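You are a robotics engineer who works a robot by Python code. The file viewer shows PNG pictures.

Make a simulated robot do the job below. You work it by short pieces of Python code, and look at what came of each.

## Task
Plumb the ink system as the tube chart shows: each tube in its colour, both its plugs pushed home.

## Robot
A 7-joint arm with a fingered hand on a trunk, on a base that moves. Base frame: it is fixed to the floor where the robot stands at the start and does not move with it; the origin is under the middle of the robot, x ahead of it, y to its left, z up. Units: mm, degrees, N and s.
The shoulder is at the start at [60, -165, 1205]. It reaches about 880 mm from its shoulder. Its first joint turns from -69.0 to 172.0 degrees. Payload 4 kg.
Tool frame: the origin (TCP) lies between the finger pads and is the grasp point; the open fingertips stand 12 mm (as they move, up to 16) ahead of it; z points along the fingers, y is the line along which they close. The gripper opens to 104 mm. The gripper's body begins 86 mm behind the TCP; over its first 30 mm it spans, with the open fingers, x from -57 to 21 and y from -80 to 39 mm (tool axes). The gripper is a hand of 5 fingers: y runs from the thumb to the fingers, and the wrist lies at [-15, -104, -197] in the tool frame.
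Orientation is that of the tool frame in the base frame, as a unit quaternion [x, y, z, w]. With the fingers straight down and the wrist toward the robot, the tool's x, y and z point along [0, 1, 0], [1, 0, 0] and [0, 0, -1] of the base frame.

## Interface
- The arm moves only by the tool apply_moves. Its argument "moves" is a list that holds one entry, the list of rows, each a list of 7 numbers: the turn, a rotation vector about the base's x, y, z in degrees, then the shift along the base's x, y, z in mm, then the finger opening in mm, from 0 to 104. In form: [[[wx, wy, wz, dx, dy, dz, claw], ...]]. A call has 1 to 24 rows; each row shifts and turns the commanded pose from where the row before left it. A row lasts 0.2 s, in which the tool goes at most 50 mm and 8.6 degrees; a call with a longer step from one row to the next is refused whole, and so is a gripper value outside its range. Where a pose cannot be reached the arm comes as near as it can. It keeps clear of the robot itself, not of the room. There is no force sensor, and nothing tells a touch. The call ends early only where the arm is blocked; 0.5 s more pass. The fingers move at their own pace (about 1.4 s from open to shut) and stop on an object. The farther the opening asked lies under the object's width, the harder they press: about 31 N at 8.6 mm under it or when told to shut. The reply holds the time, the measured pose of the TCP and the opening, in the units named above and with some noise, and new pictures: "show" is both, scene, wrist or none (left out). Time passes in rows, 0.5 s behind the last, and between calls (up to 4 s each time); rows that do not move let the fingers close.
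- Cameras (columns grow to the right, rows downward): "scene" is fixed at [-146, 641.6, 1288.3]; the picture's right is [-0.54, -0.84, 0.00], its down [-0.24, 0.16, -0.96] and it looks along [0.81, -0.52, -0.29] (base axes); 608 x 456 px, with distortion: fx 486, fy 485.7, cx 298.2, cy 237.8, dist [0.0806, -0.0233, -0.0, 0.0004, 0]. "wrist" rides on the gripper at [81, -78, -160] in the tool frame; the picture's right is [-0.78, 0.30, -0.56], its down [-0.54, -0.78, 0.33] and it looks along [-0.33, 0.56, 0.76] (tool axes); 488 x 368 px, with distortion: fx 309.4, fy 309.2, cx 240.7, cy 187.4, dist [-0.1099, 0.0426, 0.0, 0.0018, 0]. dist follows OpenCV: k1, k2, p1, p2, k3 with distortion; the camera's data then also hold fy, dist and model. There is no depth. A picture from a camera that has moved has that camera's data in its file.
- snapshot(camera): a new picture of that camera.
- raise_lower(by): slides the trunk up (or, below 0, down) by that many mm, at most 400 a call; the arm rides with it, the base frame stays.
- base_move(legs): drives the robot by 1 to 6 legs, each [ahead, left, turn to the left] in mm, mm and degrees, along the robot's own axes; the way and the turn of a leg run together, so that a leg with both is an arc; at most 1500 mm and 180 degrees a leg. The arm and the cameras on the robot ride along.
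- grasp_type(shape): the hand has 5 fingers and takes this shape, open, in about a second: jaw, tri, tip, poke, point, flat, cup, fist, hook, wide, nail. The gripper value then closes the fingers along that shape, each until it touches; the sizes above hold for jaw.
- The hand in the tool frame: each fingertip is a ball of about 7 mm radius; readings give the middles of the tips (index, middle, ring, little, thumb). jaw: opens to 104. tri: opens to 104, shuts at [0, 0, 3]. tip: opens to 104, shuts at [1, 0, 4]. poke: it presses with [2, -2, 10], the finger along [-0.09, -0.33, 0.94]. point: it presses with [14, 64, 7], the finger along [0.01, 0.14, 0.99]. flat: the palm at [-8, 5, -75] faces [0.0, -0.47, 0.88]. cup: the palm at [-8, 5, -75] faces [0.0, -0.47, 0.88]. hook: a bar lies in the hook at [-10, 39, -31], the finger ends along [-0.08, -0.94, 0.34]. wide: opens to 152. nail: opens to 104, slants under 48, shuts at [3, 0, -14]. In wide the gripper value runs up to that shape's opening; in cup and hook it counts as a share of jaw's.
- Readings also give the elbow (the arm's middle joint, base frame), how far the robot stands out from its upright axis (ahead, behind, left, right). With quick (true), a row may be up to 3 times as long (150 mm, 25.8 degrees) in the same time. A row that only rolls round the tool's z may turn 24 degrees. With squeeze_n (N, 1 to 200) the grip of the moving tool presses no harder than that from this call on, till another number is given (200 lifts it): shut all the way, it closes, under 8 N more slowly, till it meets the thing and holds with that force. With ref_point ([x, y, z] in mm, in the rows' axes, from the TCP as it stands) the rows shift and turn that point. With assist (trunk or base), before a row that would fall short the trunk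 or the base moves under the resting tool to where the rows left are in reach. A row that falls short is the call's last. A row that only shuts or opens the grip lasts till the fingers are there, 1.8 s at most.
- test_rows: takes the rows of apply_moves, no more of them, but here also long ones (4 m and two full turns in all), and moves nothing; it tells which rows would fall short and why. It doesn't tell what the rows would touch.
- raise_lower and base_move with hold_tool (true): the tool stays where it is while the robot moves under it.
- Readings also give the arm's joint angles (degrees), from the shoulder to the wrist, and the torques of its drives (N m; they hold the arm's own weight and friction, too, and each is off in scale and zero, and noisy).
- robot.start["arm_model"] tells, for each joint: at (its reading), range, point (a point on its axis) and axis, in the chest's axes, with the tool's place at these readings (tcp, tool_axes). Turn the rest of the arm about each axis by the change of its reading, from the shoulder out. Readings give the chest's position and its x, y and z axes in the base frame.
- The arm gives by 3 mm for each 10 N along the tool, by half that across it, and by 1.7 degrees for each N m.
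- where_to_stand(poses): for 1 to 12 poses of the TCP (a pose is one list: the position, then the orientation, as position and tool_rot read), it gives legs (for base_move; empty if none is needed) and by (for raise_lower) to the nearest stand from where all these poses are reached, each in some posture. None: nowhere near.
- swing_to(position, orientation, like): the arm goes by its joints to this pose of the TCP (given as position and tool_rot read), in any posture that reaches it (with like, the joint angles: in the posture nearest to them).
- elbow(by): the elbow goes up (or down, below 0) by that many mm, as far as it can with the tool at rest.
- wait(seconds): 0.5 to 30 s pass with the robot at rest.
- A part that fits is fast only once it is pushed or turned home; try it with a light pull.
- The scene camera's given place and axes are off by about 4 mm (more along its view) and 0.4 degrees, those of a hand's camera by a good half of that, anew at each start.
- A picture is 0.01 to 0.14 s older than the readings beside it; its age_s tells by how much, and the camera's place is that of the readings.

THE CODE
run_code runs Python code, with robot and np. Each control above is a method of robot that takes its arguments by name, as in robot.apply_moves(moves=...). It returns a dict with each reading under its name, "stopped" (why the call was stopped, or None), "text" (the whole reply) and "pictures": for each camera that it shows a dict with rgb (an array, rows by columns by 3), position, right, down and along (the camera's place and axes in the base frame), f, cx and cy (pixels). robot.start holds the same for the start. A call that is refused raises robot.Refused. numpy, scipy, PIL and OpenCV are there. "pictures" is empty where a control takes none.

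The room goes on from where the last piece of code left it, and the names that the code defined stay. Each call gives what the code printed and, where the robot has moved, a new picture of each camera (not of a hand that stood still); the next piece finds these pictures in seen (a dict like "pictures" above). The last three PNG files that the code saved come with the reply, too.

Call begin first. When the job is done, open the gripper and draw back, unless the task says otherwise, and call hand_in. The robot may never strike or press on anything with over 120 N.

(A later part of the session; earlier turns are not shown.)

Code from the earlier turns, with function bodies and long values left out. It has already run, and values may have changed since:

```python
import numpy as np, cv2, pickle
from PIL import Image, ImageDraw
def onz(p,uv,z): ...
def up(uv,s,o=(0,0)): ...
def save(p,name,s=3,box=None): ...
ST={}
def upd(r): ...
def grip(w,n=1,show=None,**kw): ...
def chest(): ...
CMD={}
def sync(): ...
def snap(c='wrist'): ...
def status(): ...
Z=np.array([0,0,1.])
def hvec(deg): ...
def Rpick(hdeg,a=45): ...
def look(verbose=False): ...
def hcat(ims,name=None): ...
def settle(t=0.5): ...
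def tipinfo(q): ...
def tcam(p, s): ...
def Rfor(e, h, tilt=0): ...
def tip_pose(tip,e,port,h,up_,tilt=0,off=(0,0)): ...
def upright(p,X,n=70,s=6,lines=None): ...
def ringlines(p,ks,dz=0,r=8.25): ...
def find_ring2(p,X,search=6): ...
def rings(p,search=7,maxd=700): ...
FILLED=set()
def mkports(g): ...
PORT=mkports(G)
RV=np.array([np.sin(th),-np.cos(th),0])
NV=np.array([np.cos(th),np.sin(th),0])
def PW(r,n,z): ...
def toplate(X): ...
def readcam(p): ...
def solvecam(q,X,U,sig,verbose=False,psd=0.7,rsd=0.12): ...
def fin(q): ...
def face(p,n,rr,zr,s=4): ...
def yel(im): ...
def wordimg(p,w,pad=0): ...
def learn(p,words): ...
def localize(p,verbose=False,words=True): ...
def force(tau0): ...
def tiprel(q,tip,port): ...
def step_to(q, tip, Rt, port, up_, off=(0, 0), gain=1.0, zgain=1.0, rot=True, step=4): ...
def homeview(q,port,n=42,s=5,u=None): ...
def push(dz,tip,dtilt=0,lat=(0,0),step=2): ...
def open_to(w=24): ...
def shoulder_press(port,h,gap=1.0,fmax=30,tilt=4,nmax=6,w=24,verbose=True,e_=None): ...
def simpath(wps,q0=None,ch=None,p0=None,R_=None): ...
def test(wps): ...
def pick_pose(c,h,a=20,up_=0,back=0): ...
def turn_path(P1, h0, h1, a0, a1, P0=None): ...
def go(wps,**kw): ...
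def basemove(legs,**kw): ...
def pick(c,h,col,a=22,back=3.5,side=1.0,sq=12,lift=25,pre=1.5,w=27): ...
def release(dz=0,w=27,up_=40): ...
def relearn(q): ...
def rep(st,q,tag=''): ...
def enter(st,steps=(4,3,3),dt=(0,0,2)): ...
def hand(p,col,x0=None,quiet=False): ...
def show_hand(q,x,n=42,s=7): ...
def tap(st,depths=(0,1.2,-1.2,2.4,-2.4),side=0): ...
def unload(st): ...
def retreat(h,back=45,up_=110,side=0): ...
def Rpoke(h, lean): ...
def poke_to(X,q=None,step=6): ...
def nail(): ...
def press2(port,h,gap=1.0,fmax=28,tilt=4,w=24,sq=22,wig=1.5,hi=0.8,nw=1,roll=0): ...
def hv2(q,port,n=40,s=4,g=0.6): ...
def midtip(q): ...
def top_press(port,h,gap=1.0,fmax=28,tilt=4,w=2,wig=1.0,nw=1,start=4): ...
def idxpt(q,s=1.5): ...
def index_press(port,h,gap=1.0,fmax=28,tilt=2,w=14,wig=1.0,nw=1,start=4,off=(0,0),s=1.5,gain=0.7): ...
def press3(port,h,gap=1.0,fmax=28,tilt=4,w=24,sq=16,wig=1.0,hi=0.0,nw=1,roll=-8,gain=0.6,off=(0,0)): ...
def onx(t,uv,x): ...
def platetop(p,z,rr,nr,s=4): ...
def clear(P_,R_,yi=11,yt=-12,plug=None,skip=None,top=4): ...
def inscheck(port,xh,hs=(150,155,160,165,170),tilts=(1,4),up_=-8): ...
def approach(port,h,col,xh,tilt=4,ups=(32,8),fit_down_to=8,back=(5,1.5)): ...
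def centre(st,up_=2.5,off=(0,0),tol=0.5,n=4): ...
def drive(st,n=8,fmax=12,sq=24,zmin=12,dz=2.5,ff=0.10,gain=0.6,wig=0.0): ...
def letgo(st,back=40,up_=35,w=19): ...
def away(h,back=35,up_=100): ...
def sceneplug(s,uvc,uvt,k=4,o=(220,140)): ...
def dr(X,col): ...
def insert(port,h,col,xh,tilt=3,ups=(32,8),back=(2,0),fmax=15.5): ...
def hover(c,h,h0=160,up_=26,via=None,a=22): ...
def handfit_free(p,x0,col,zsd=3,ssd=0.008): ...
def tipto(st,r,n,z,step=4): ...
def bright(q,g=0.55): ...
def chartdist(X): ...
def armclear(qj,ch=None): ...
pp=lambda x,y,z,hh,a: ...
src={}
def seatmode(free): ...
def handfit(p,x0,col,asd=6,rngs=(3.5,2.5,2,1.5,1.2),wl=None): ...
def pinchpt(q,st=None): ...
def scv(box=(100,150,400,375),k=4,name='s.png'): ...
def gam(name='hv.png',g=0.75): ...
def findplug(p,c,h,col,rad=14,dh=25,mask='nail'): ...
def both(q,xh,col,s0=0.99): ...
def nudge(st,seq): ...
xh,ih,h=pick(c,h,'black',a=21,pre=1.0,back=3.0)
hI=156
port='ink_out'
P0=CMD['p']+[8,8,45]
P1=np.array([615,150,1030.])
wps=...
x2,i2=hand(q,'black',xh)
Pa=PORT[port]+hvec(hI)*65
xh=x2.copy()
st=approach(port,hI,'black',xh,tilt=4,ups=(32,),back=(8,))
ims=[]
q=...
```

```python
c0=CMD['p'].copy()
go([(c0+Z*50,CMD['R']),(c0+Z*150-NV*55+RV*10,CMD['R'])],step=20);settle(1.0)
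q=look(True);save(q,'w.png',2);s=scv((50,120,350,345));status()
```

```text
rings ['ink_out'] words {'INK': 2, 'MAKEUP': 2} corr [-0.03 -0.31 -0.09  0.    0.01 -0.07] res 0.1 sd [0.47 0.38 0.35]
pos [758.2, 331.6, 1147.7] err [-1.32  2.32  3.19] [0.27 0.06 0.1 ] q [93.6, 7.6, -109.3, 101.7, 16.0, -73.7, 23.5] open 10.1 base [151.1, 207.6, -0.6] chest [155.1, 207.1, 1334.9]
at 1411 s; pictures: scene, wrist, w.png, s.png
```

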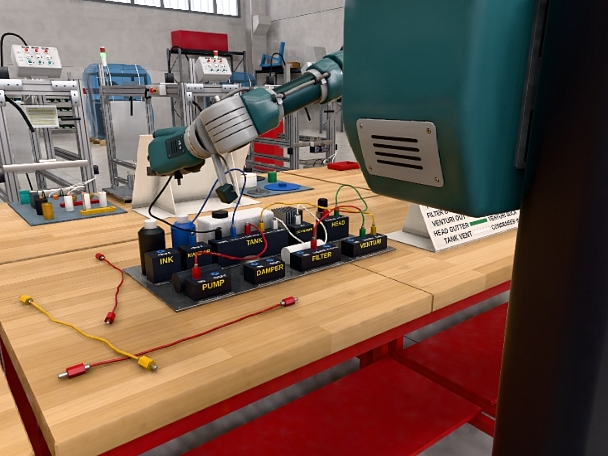

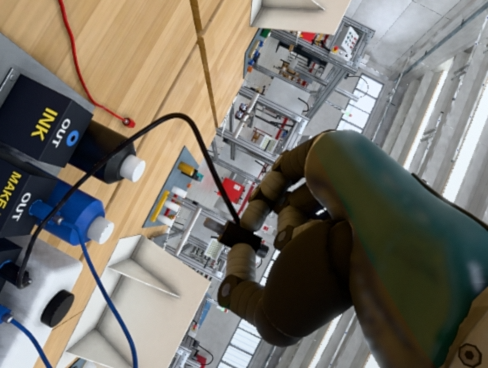

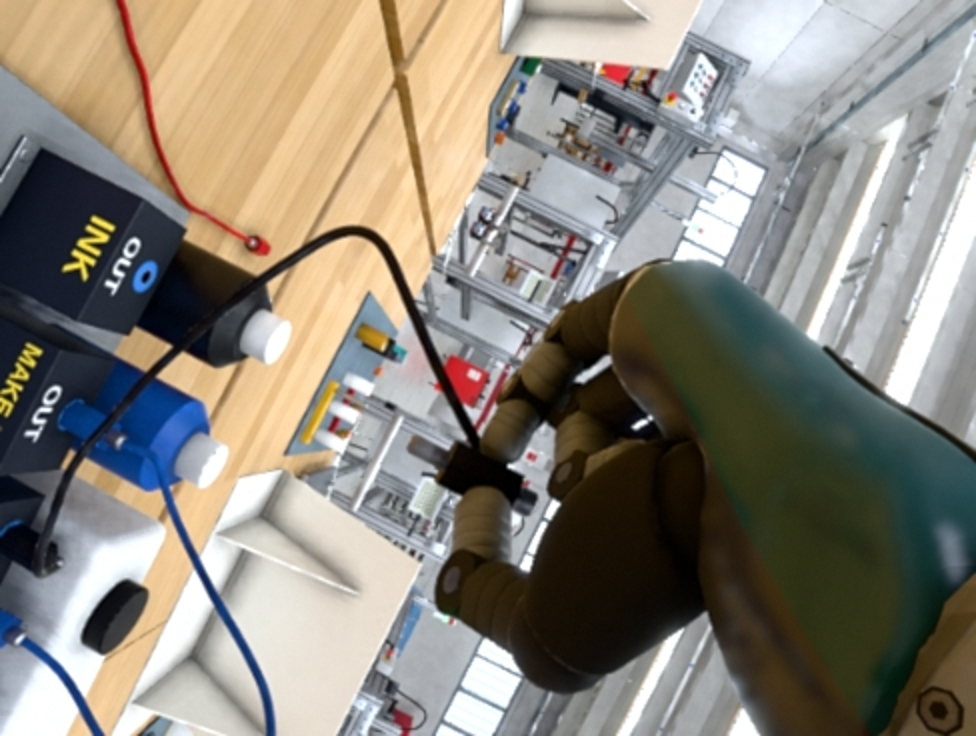

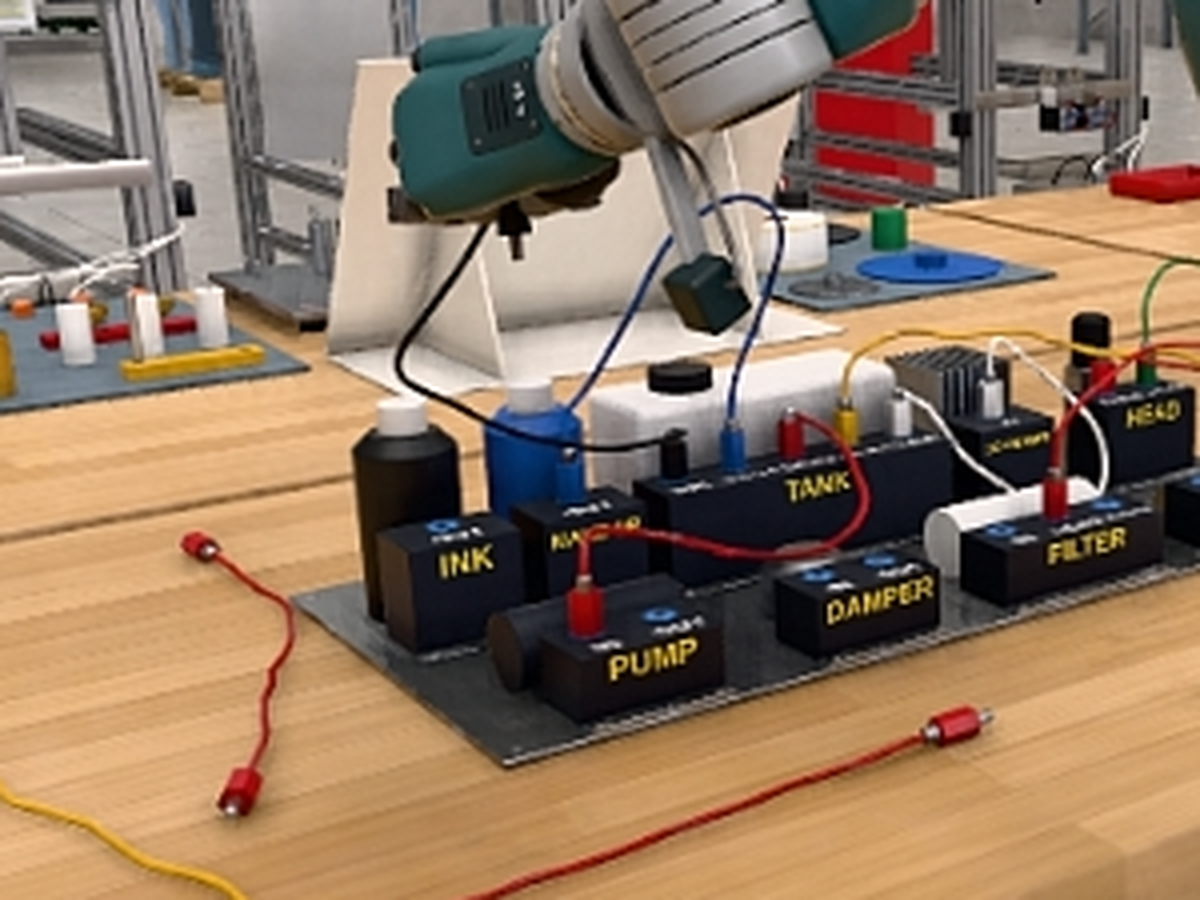

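```python
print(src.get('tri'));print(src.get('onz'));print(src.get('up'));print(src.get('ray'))
wp=np.array([(45,570),(60,495),(100,435),(150,380),(200,325),(260,280),(320,240),(355,230),(385,250),(420,330),(450,385),(475,440)])
sp=np.array([(672,437),(620,447),(560,445),(500,428),(450,405),(410,385),(398,360),(410,330),(440,293),(470,250),(487,222)])
def dens(P,n=20): return np.vstack([np.linspace(a,b,n) for a,b in zip(P[:-1],P[1:])])
S=dens(sp)
def rayv(p,uv):
    X=onz(p,uv,p['position'][2]-100);d=X-np.array(p['position']);d/=np.linalg.norm(d)
    return d if d@np.array(p['along'])>0 else -d
C1=np.array(q['position']);C2=np.array(s['position']);D2=[rayv(s,up(u,4,(50,120))) for u in S]
for u in wp:
    d1=rayv(q,up(u,2,(0,0)));best=[]
    for d2 in D2:
        t=np.linalg.lstsq(np.c_[d1,-d2],C2-C1,rcond=None)[0];X=C1+d1*t[0];best.append((np.linalg.norm(X-C2-d2*t[1]),tuple(toplate(X).round())))
    print(u,min(best))
```

```text
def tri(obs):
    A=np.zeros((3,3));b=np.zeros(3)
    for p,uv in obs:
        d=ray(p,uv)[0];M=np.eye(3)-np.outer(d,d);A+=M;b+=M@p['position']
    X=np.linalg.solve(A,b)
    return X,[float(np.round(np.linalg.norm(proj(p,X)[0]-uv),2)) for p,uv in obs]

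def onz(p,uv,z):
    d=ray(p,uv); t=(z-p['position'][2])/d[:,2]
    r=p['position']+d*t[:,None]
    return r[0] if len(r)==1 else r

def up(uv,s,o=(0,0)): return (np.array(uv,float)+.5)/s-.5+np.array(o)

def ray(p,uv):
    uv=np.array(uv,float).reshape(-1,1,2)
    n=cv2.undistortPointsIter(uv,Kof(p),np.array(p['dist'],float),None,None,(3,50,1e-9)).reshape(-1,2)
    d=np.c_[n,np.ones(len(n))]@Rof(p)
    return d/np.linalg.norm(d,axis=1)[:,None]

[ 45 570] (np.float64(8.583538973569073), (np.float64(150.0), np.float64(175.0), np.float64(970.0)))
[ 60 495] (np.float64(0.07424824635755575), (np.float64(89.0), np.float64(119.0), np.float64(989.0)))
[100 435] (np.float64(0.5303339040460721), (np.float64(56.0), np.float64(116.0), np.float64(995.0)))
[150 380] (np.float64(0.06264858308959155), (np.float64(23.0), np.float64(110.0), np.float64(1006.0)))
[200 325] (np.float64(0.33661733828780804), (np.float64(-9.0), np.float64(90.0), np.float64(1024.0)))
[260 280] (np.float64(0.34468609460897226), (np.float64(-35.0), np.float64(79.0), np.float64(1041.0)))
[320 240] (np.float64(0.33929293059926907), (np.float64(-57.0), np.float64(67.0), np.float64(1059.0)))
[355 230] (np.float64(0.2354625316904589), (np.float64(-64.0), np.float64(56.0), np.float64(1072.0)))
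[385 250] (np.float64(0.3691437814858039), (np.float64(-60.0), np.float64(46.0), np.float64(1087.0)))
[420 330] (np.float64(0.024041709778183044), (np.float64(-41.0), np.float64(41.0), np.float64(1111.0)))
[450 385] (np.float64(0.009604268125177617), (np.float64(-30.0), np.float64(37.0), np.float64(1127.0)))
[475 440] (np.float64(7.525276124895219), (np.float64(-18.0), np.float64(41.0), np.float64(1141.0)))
at 1411 s; pictures: none, as the robot has not moved
```

```python
ims=[]
for r_,n_,z_ in ((-5,-72,90),(-5,-72,28),(-2,-35,28),(0,-4,26)):
    tipto(st,r_,n_,z_);q=look();ims.append(Image.fromarray(q['rgb']))
hcat(ims[1:],'f.png');s=scv((50,120,350,345));hv2(q,port,42,6,0.5).save('hv.png')
```

```text
tip [ -5.6  -71.98  88.19] nw 5 nr 1 cam [ -31.36 -114.06 1065.87]
tip [ -4.1  -71.75  27.99] nw 4 nr 1 cam [ -29.8  -113.83 1005.75]
tip [ -1.62 -36.06  27.42] nw 3 nr 1 cam [ -27.26  -78.15 1005.06]
tip [-0.26 -2.63 24.66] nw 4 nr 1 cam [ -26.    -44.7  1002.36]
at 1426 s; pictures: scene, wrist, f.png, s.png, hv.png
```

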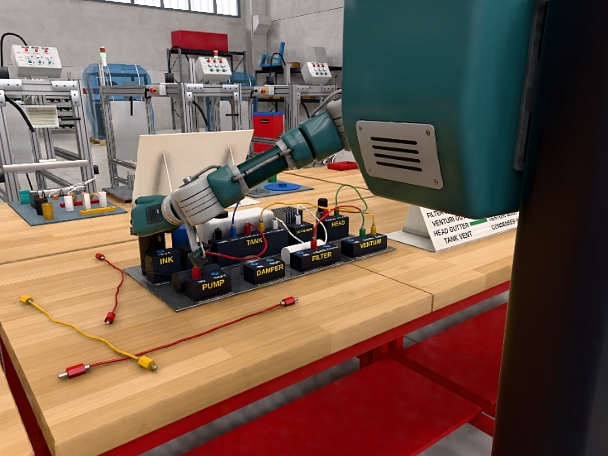

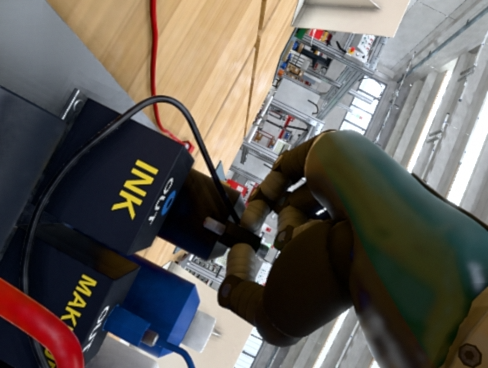

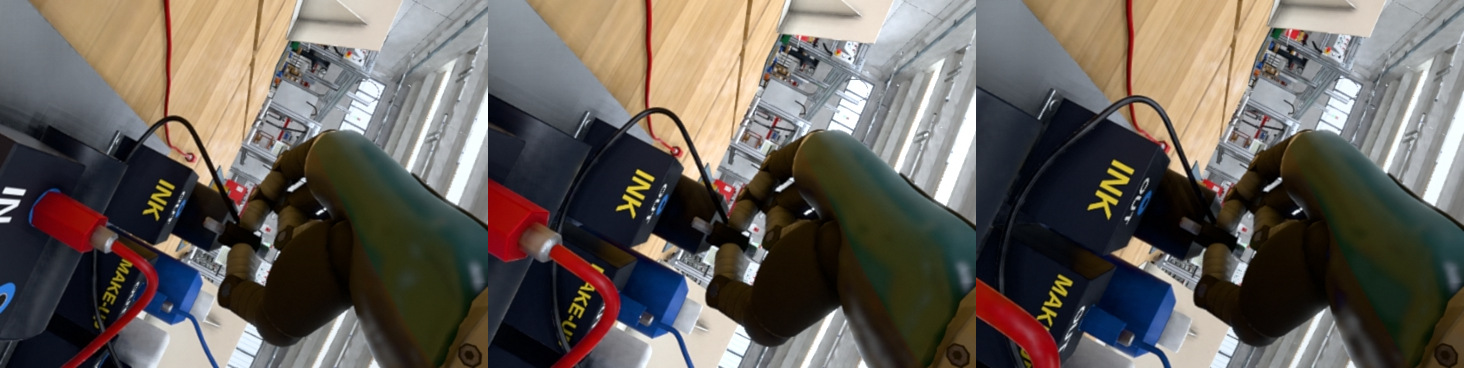

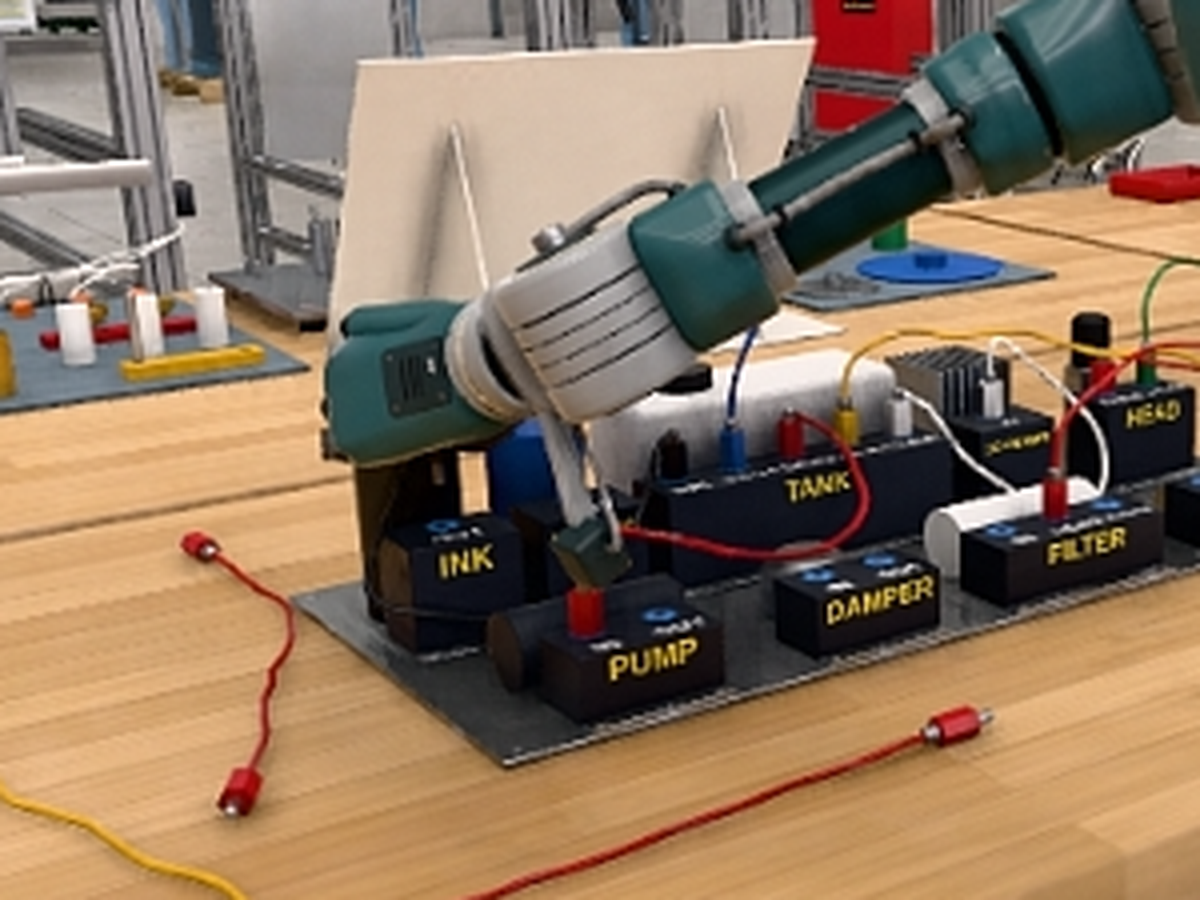

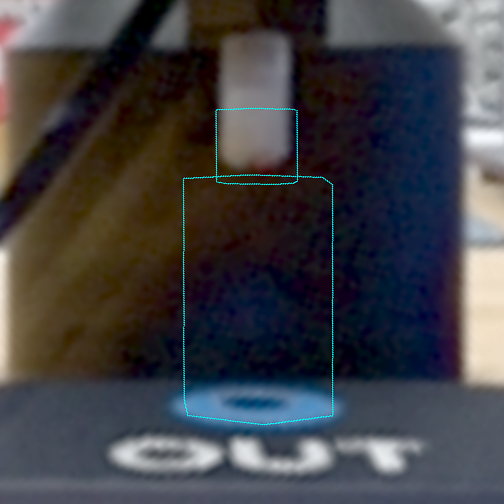

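```python
tipto(st,0,-1,8);st['q']=look();st['tau0']=np.array(ST['joint torques']);st['off0']=CMD['p']-st['q']['TP']
ok=tap(st,depths=(-0.5,0.7,-1.7,1.9,-2.9));print(ok);gam('ent.png',0.6)
if ok: F=drive(st,n=4,fmax=8,zmin=9);gam('drv.png',0.7)
```

```text
tip [-0.54 -1.46  9.19] nw 3 nr 1 cam [-26.26 -43.54 986.88]
  centre tip [ 0.59 -1.57  2.55] F [-0. -0. -0.] nw 3 nr 0 cam z 980.4 dist 24.0
  centre tip [ 0.94 -0.2   2.99] F [-0. -0. -0.] nw 3 nr 0 cam z 980.8 dist 24.0
  centre tip [ 0.26 -0.76  2.37] F [-0. -0. -0.] nw 3 nr 0 cam z 980.2 dist 24.0
  tap -0.5 tip [-0.33 -0.01 -2.51] F [ 0.35 -0.73  3.35] nw 3 nr 0 cam z 975.3 dist 24.5
True
   start pinch [ 0.27  2.9  20.78] F [ 0.91 -0.37  2.91] nw 3 cam z 975.2 dist 23.8
   upright pinch [ 0.22  1.85 20.85] F [3.87 0.05 2.4 ] nw 3 cam z 975.1 dist 23.8
   upright pinch [ 0.15  0.96 20.8 ] F [5.15 0.69 2.2 ] nw 2 cam z 974.6 dist 22.9
   push pinch [ 0.18  0.64 20.36] F [7.53 1.71 3.15] nw 2 cam z 973.8 dist 22.9
   push pinch [ 0.1   1.17 18.58] F [7.24 1.24 5.73] nw 2 cam z 972.0 dist 22.9
   push pinch [-0.31 -0.33 17.31] F [6.29 0.43 8.41] nw 2 cam z 970.6 dist 22.9
at 1437 s; pictures: scene, wrist, ent.png, drv.png
```

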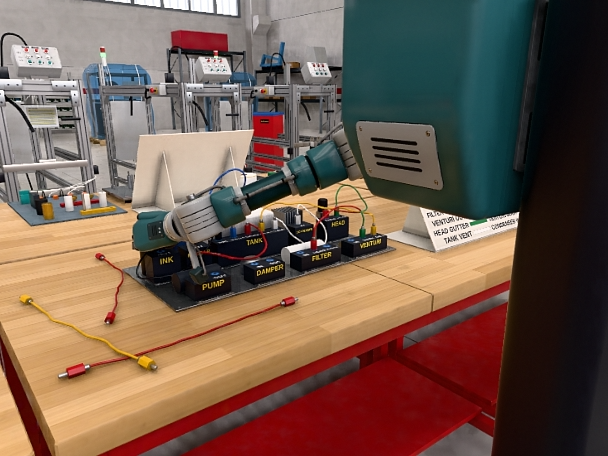

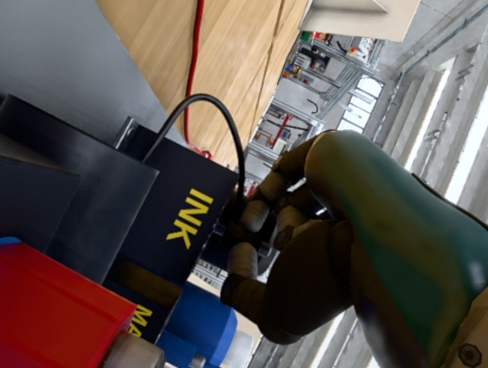

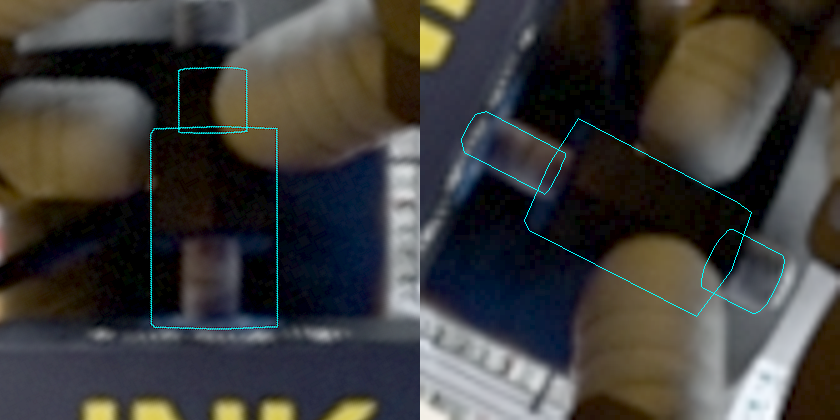

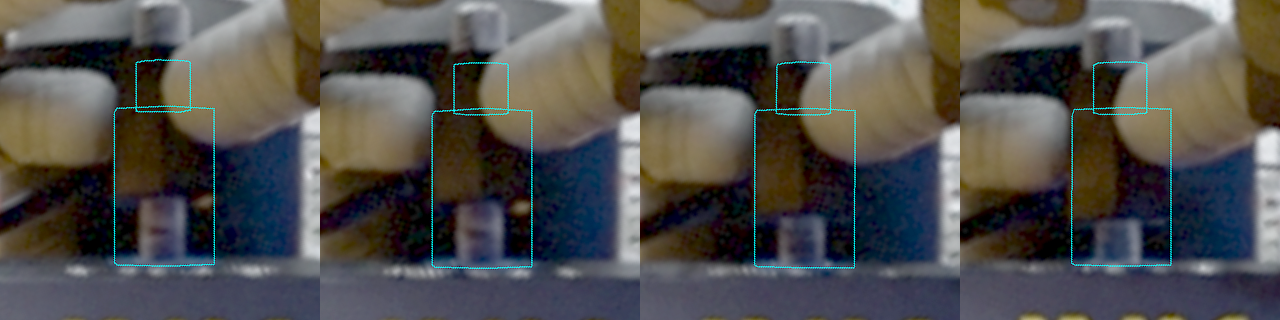

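```python
F=drive(st,n=8,fmax=15.5,zmin=8.5);gam('drv.png',0.7)
```

```text
start pinch [-0.31 -0.33 17.32] F [6.29 0.43 8.41] nw 2 cam z 970.6 dist 22.9
   push pinch [-0.44 -0.1  16.3 ] F [ 4.94  0.77 10.2 ] nw 2 cam z 969.3 dist 22.5
   push pinch [-0.61 -1.17 15.65] F [ 4.04  0.68 11.99] nw 2 cam z 968.3 dist 22.5
   push pinch [-0.53 -0.19 14.5 ] F [ 3.6   0.51 14.44] nw 2 cam z 966.9 dist 22.5
   push pinch [-0.38 -2.05 11.05] F [ 6.29  1.97 10.85] nw 2 cam z 964.0 dist 22.5
   push pinch [-0.4  -2.05 10.89] F [ 3.83  0.53 15.8 ] nw 2 cam z 963.3 dist 22.5
at 1440 s; pictures: scene, wrist, drv.png
```

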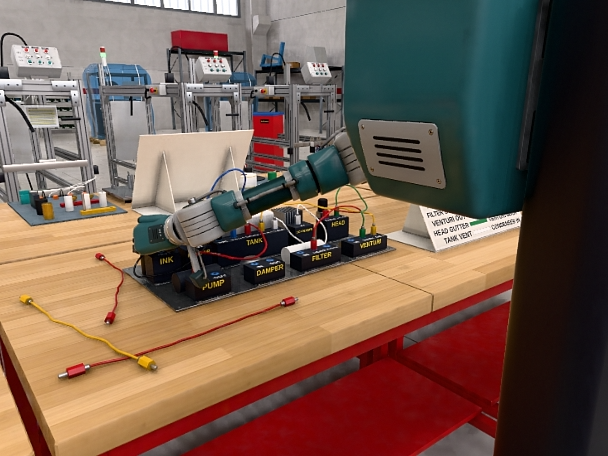

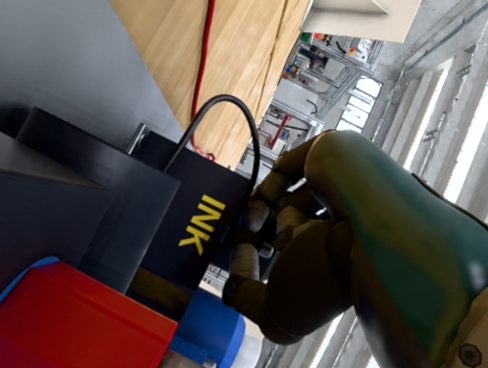

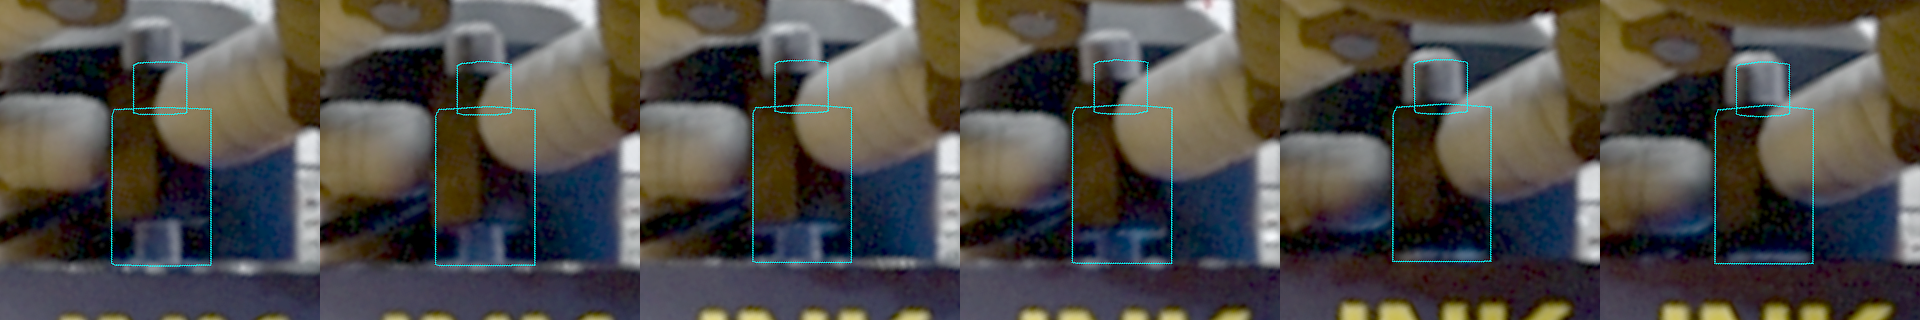

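```python
q=letgo(st,32,35,w=18);status();gam('hv.png',0.65);s=scv((50,120,350,345))
```

```text
pos [829.3, 359.0, 1010.4] err [-0.95  0.64  2.41] [ 0.28  0.21 -0.05] q [67.3, 0.9, -99.3, 71.2, -4.9, -57.3, 14.7] open 18.1 base [151.1, 207.6, -0.6] chest [154.8, 207.5, 1333.6]
at 1445 s; pictures: scene, wrist, hv.png, s.png
```

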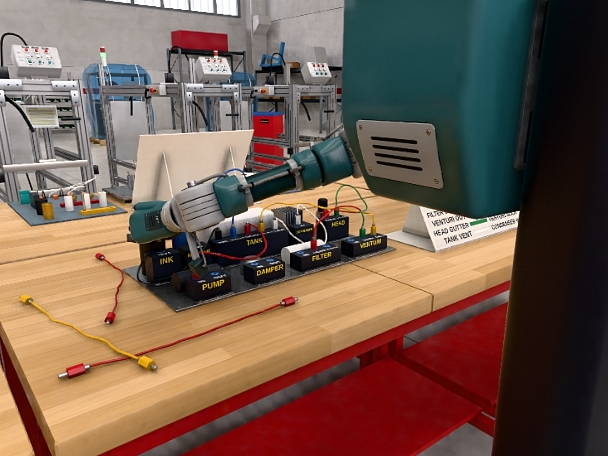

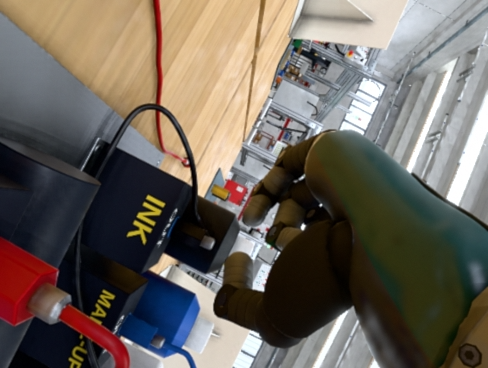

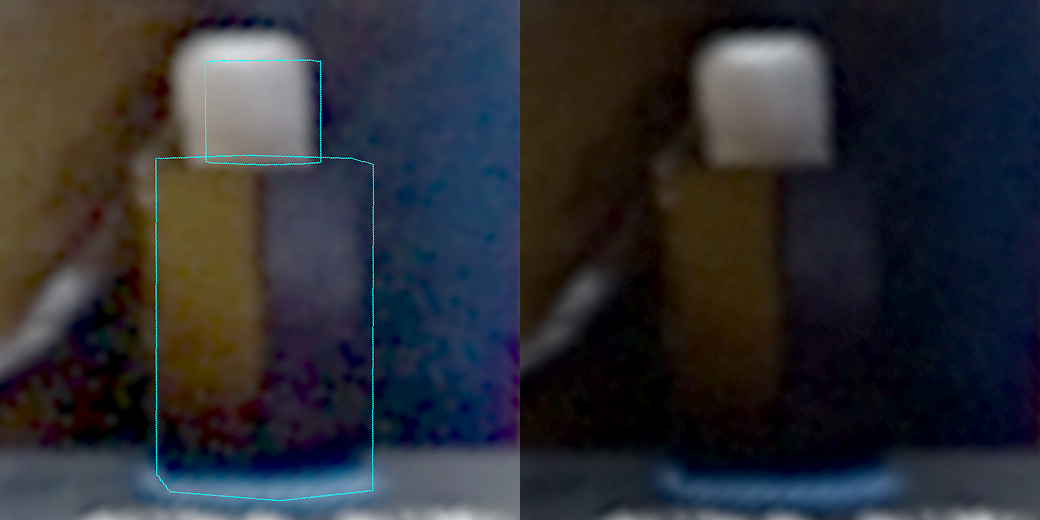

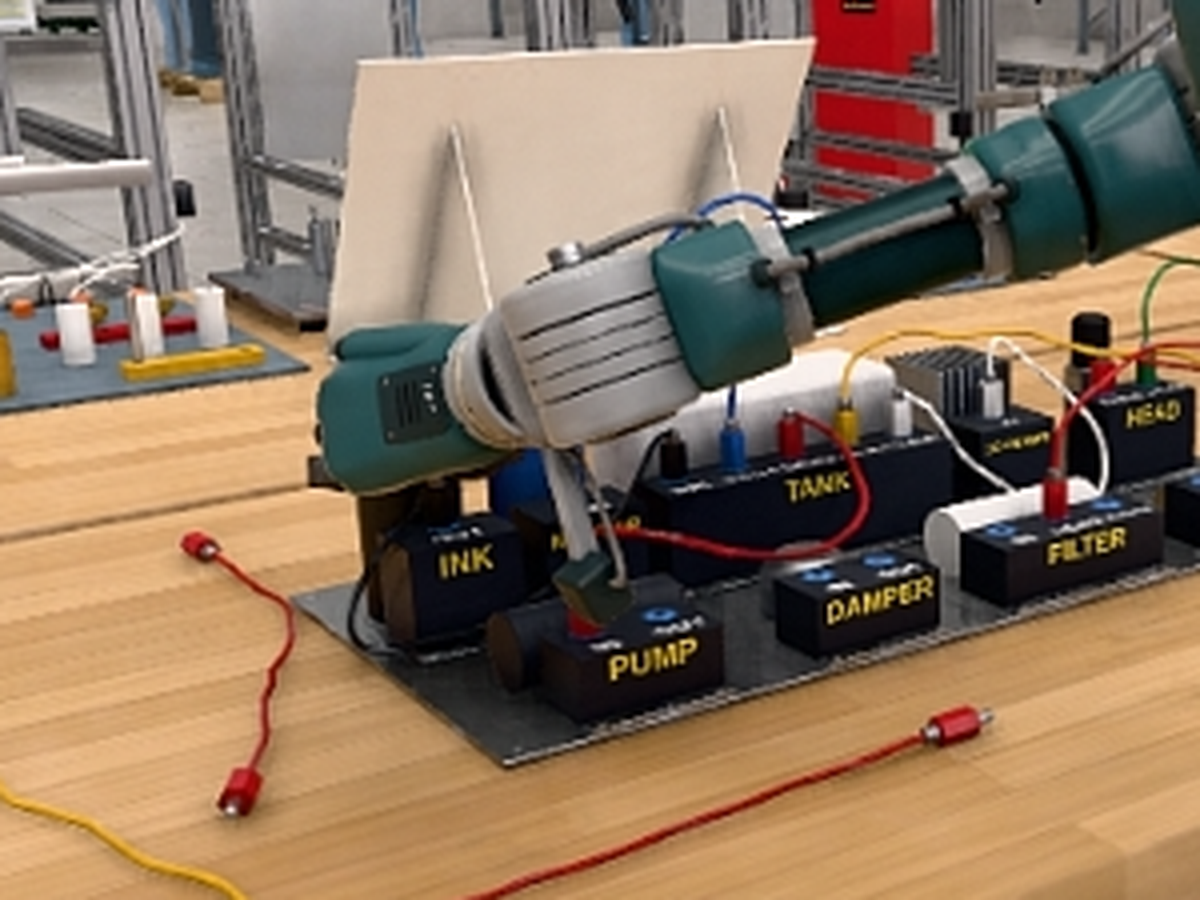

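```python
FILLED.add('ink_out')
away(156,45,100)
go([(np.array([660,330,1110.]),Rpick(170,20))],step=25);upd(robot.elbow(by=60));sync()
basemove([[0,110,0]])
s=scv((0,200,300,425));print(CMD['p'])
```

```text
pos [663.0, 440.2, 1112.0] err [0. 0. 0.] [0. 0. 0.] q [77.8, 17.8, -80.8, 77.6, 109.2, -65.1, -21.5] open 27.2 base [155.5, 320.3, -0.4] chest [158.3, 317.4, 1350.1]
[ 663.   440.2 1112. ]
at 1454 s; pictures: scene, wrist, s.png
```

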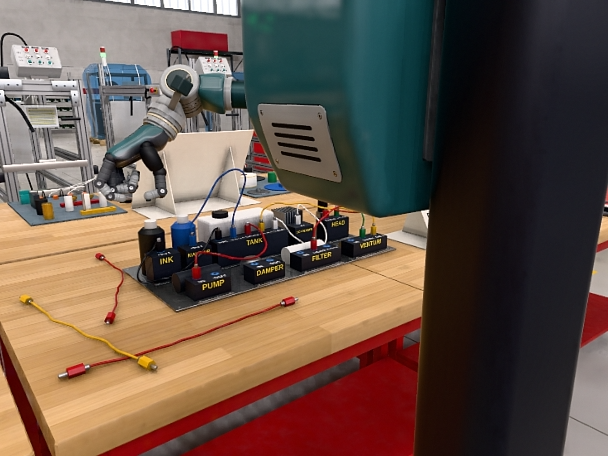

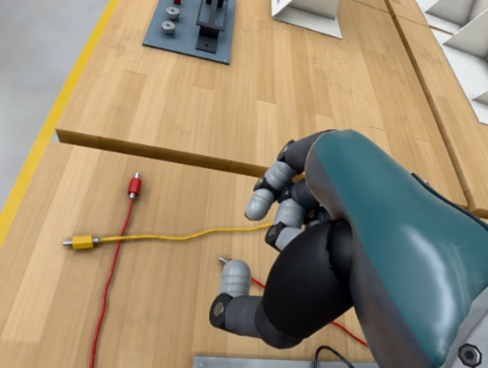

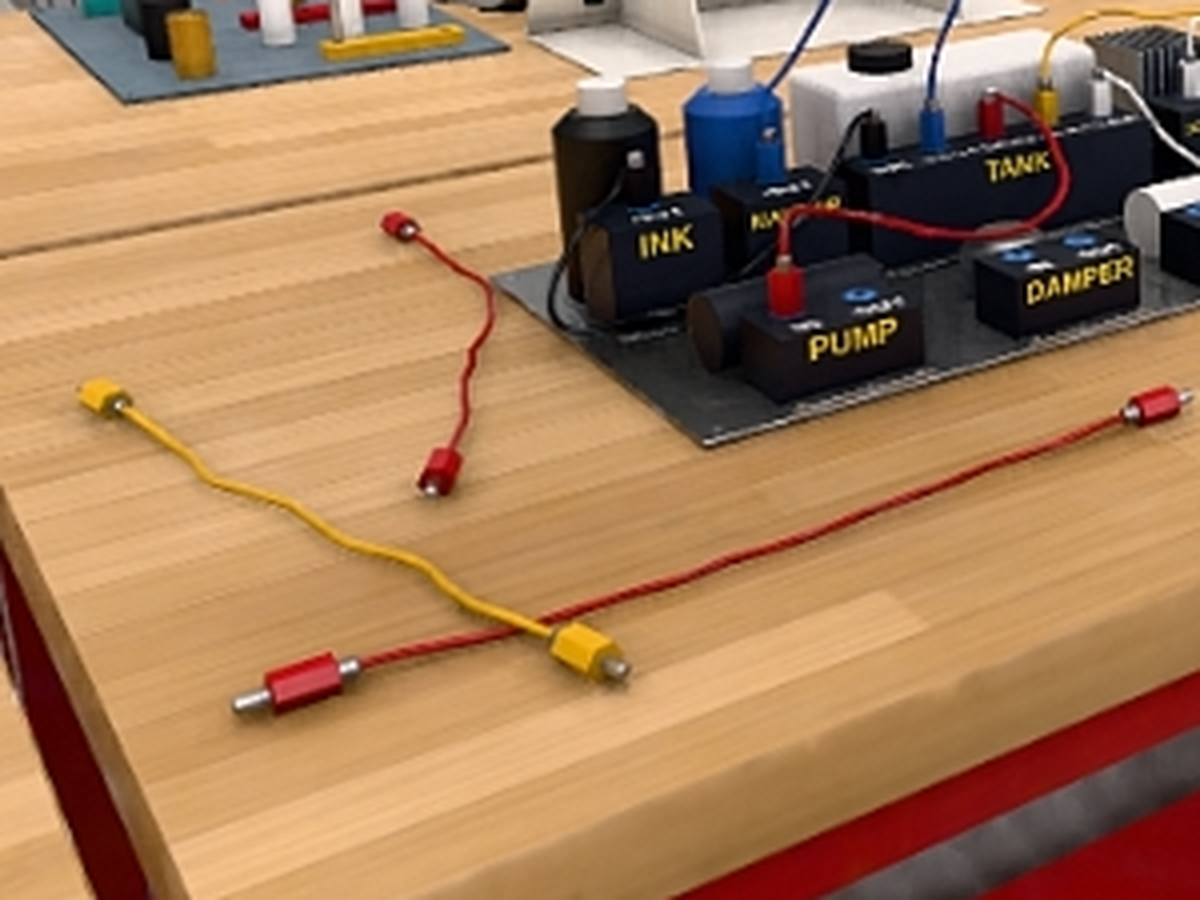

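```python
c,h=sceneplug(s,(585,650),(622,672),o=(0,200))
q=hover(c,h,170,via=[620,450,1080]);c,h,info=findplug(q,c,h,'yellow',rad=18,dh=30);info['im'].save('f.png')
```

```text
scene plug [508.36 487.38 907.2 ] 197.06264199225726
(True, array([ 59.,   7., -92.,  75., 104., -62., -44.]), 30, 'elbow z', 1176)
pos [506.7, 489.2, 918.4] err [-2.32  1.83 -0.21] [-0.06 -0.21 -0.05] q [58.9, 7.2, -91.6, 75.5, 102.6, -62.3, -43.3] open 27.2 base [155.6, 320.5, -0.4] chest [156.7, 317.5, 1352.0]
 plug [515.24 484.39 907.18 199.06  -0.03   0.22] -> [515.24 484.39] coarse [515.36 485.38] 199 score 0.15 n 107 med 0.13 rings 0
at 1457 s; pictures: scene, wrist, w.png, f.png
```

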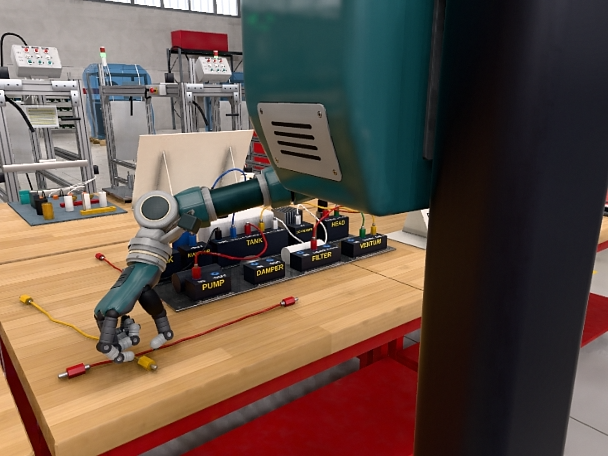

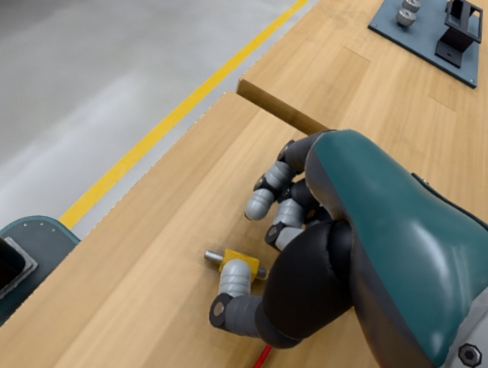

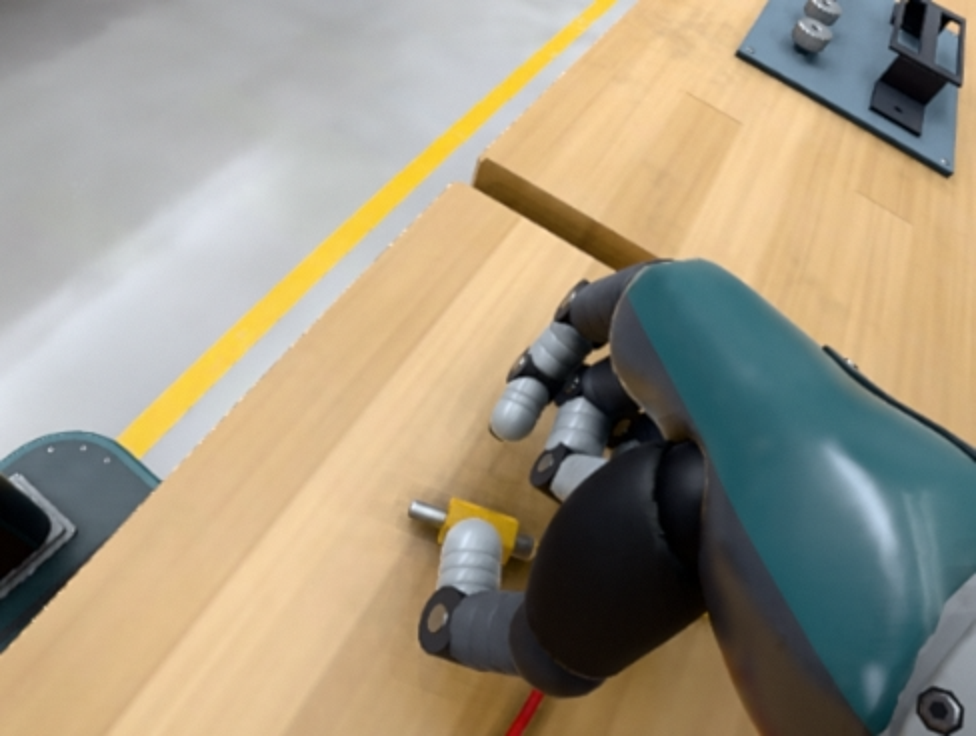

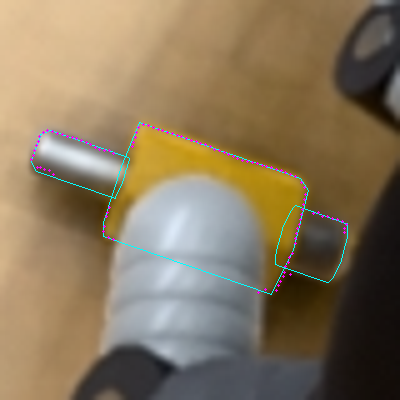

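```python
xh,ih,h=pick(c,h,'yellow',a=22,pre=1.0)
o=both(look(),xh,'yellow');s=scv((0,200,300,425))
```

```text
plug [515.23 484.39 907.16 199.14  -0.04   0.23] -> [515.23 484.39] coarse [515.38 485.33] 198 score 0.13 n 110 med 0.11 rings 0
 plug [515.29 484.59 907.2  199.19   0.02  -0.85] -> [515.29 484.59] coarse [515.23 484.39] 199 score 0.47 n 156 med 0.11 rings 0
 down: e [ 0.32  2.25 -0.79] F [ 1.18 -0.46  5.04]
 shut: open 14.5 idx [  4.   13.7 -15.4] thb [  2.8 -12.7 -15.4] dist 26.4
 lifted: open 11.2 idx [  3.5  12.  -14.8] thb [  3.2 -13.1 -15.3] dist 25.1
 hand: c [  4.61  -0.03 -10.37] ang [21.07  1.14  4.95] s 1.001 tip [25.76  0.42 -2.22] near [ -0.06 -10.87] ymid -0.5 n 109 med 0.09 cost 15
 hand: c [  4.62  -0.09 -10.35] ang [20.98  1.33  5.94] s 1.002 tip [25.8   0.44 -2.23] near [ -0.12 -10.85] ymid -0.5 n 108 med 0.09 cost 12
 hand: c [  5.16  -0.62 -11.39] ang [20.92  1.29  5.84] s 0.995 tip [26.2  -0.11 -3.35] near [ -0.66 -12.1 ] ymid -0.5 n 107 med 0.08 cost 13
at 1463 s; pictures: scene, wrist, pick.png, s.png
```

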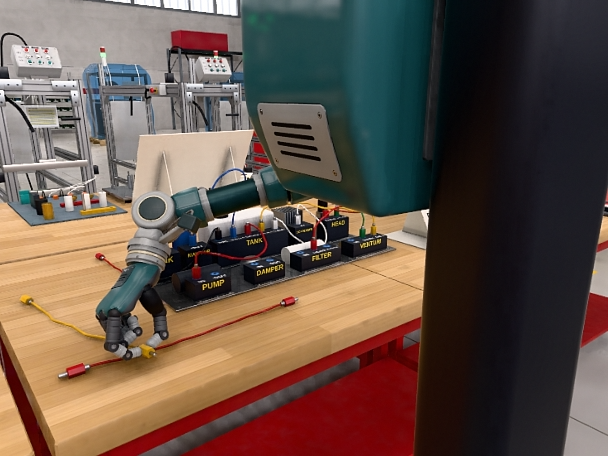

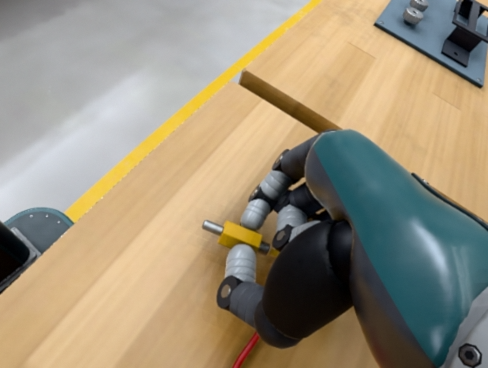

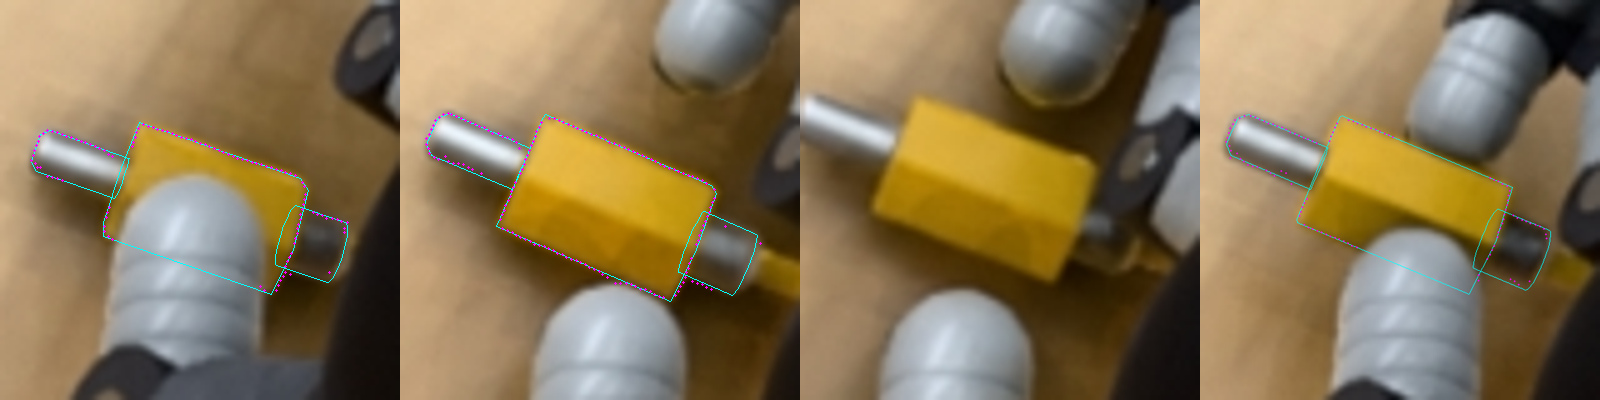

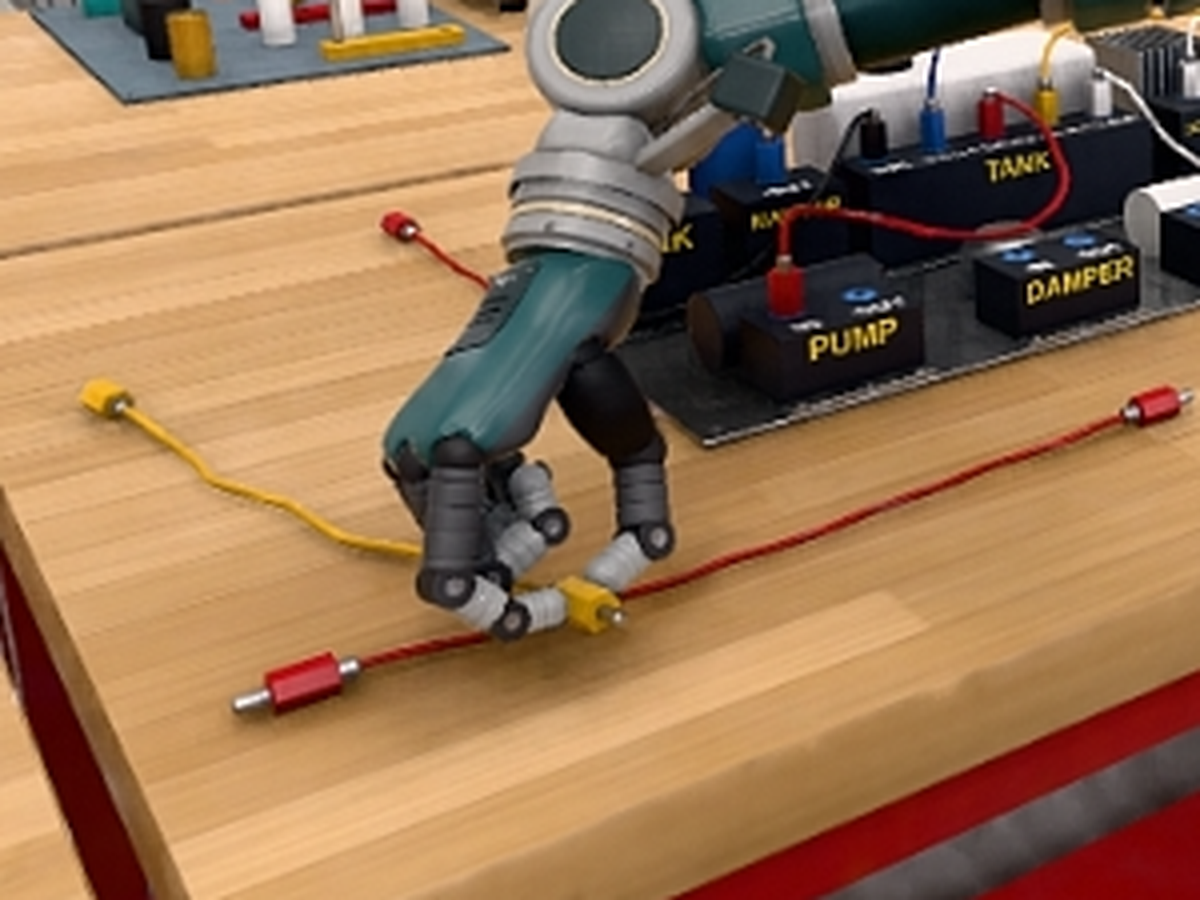

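```python
grip(0,2,squeeze_n=18)
wps=[(np.array([530,490,1020.]),Rpick(195,30)),(np.array([580,505,1200.]),Rpick(180,45)),(np.array([620,510,1310.]),Rpick(170,55)),(np.array([620,480,1365.]),Rpick(165,55)),(np.array([595,330,1365.]),Rpick(160,55))]
print(simpath(wps));print(test(wps))
go(wps,step=22,astep=6);settle(1.0);status()
q=look();x2,i2=hand(q,'yellow',xh);s=snap('scene')
```

```text
(True, array([ 86.,  34., -64.,  83., 141., -85.,   7.]), 23, 'elbow z', 1190)
every row is in reach
pos [593.7, 331.3, 1365.9] err [-1.3  1.3  0.9] [-0.14  0.18 -0.03] q [83.3, 33.6, -60.6, 84.8, 138.3, -85.5, 8.4] open 10.2 base [155.6, 320.5, -0.4] chest [156.7, 316.4, 1360.5]
 hand: c [  4.64  -0.25 -10.29] ang [13.97 -0.32  3.42] s 0.973 tip [26.02 -0.37 -4.97] near [ -0.24 -10.62] ymid -0.2 n 107 med 0.09 cost 13
at 1473 s; pictures: scene, wrist
```

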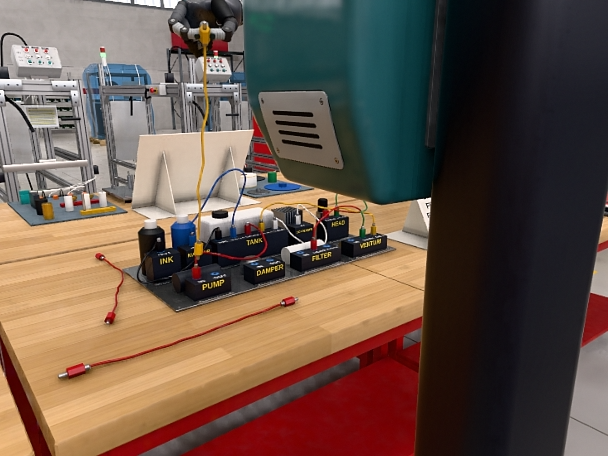

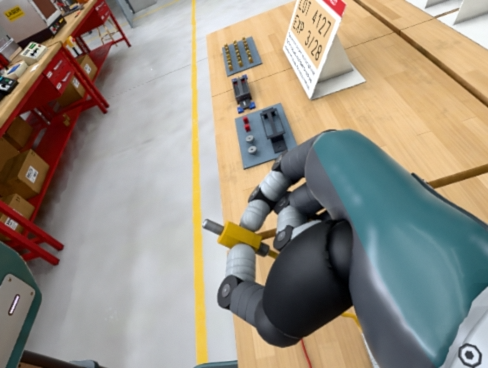

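```python
c_,C_=chest();ac=armclear(ST['joint angles'],(c_+[0,-300,0],C_));print(ac)
if min(ac['fore'],ac['wrist'],ac['hand'])>40:
    basemove([[-3,-300,0]]);settle(1.0)
s=snap('scene')
```

```text
{'fore': 275, 'wrist': 303, 'hand': 310, 'elbow': array([ 502., -325., 1335.]), 'w': array([ 715., -124., 1467.]), 'q': array([ 83.,  34., -61.,  85., 138., -86.,   8.])}
pos [586.4, 21.6, 1364.9] err [0. 0. 0.] [0. 0. 0.] q [83.3, 33.6, -60.6, 84.8, 138.3, -85.5, 8.4] open 10.2 base [146.8, 12.9, -0.6] chest [150.8, 7.3, 1360.4]
at 1481 s; pictures: scene, wrist
```

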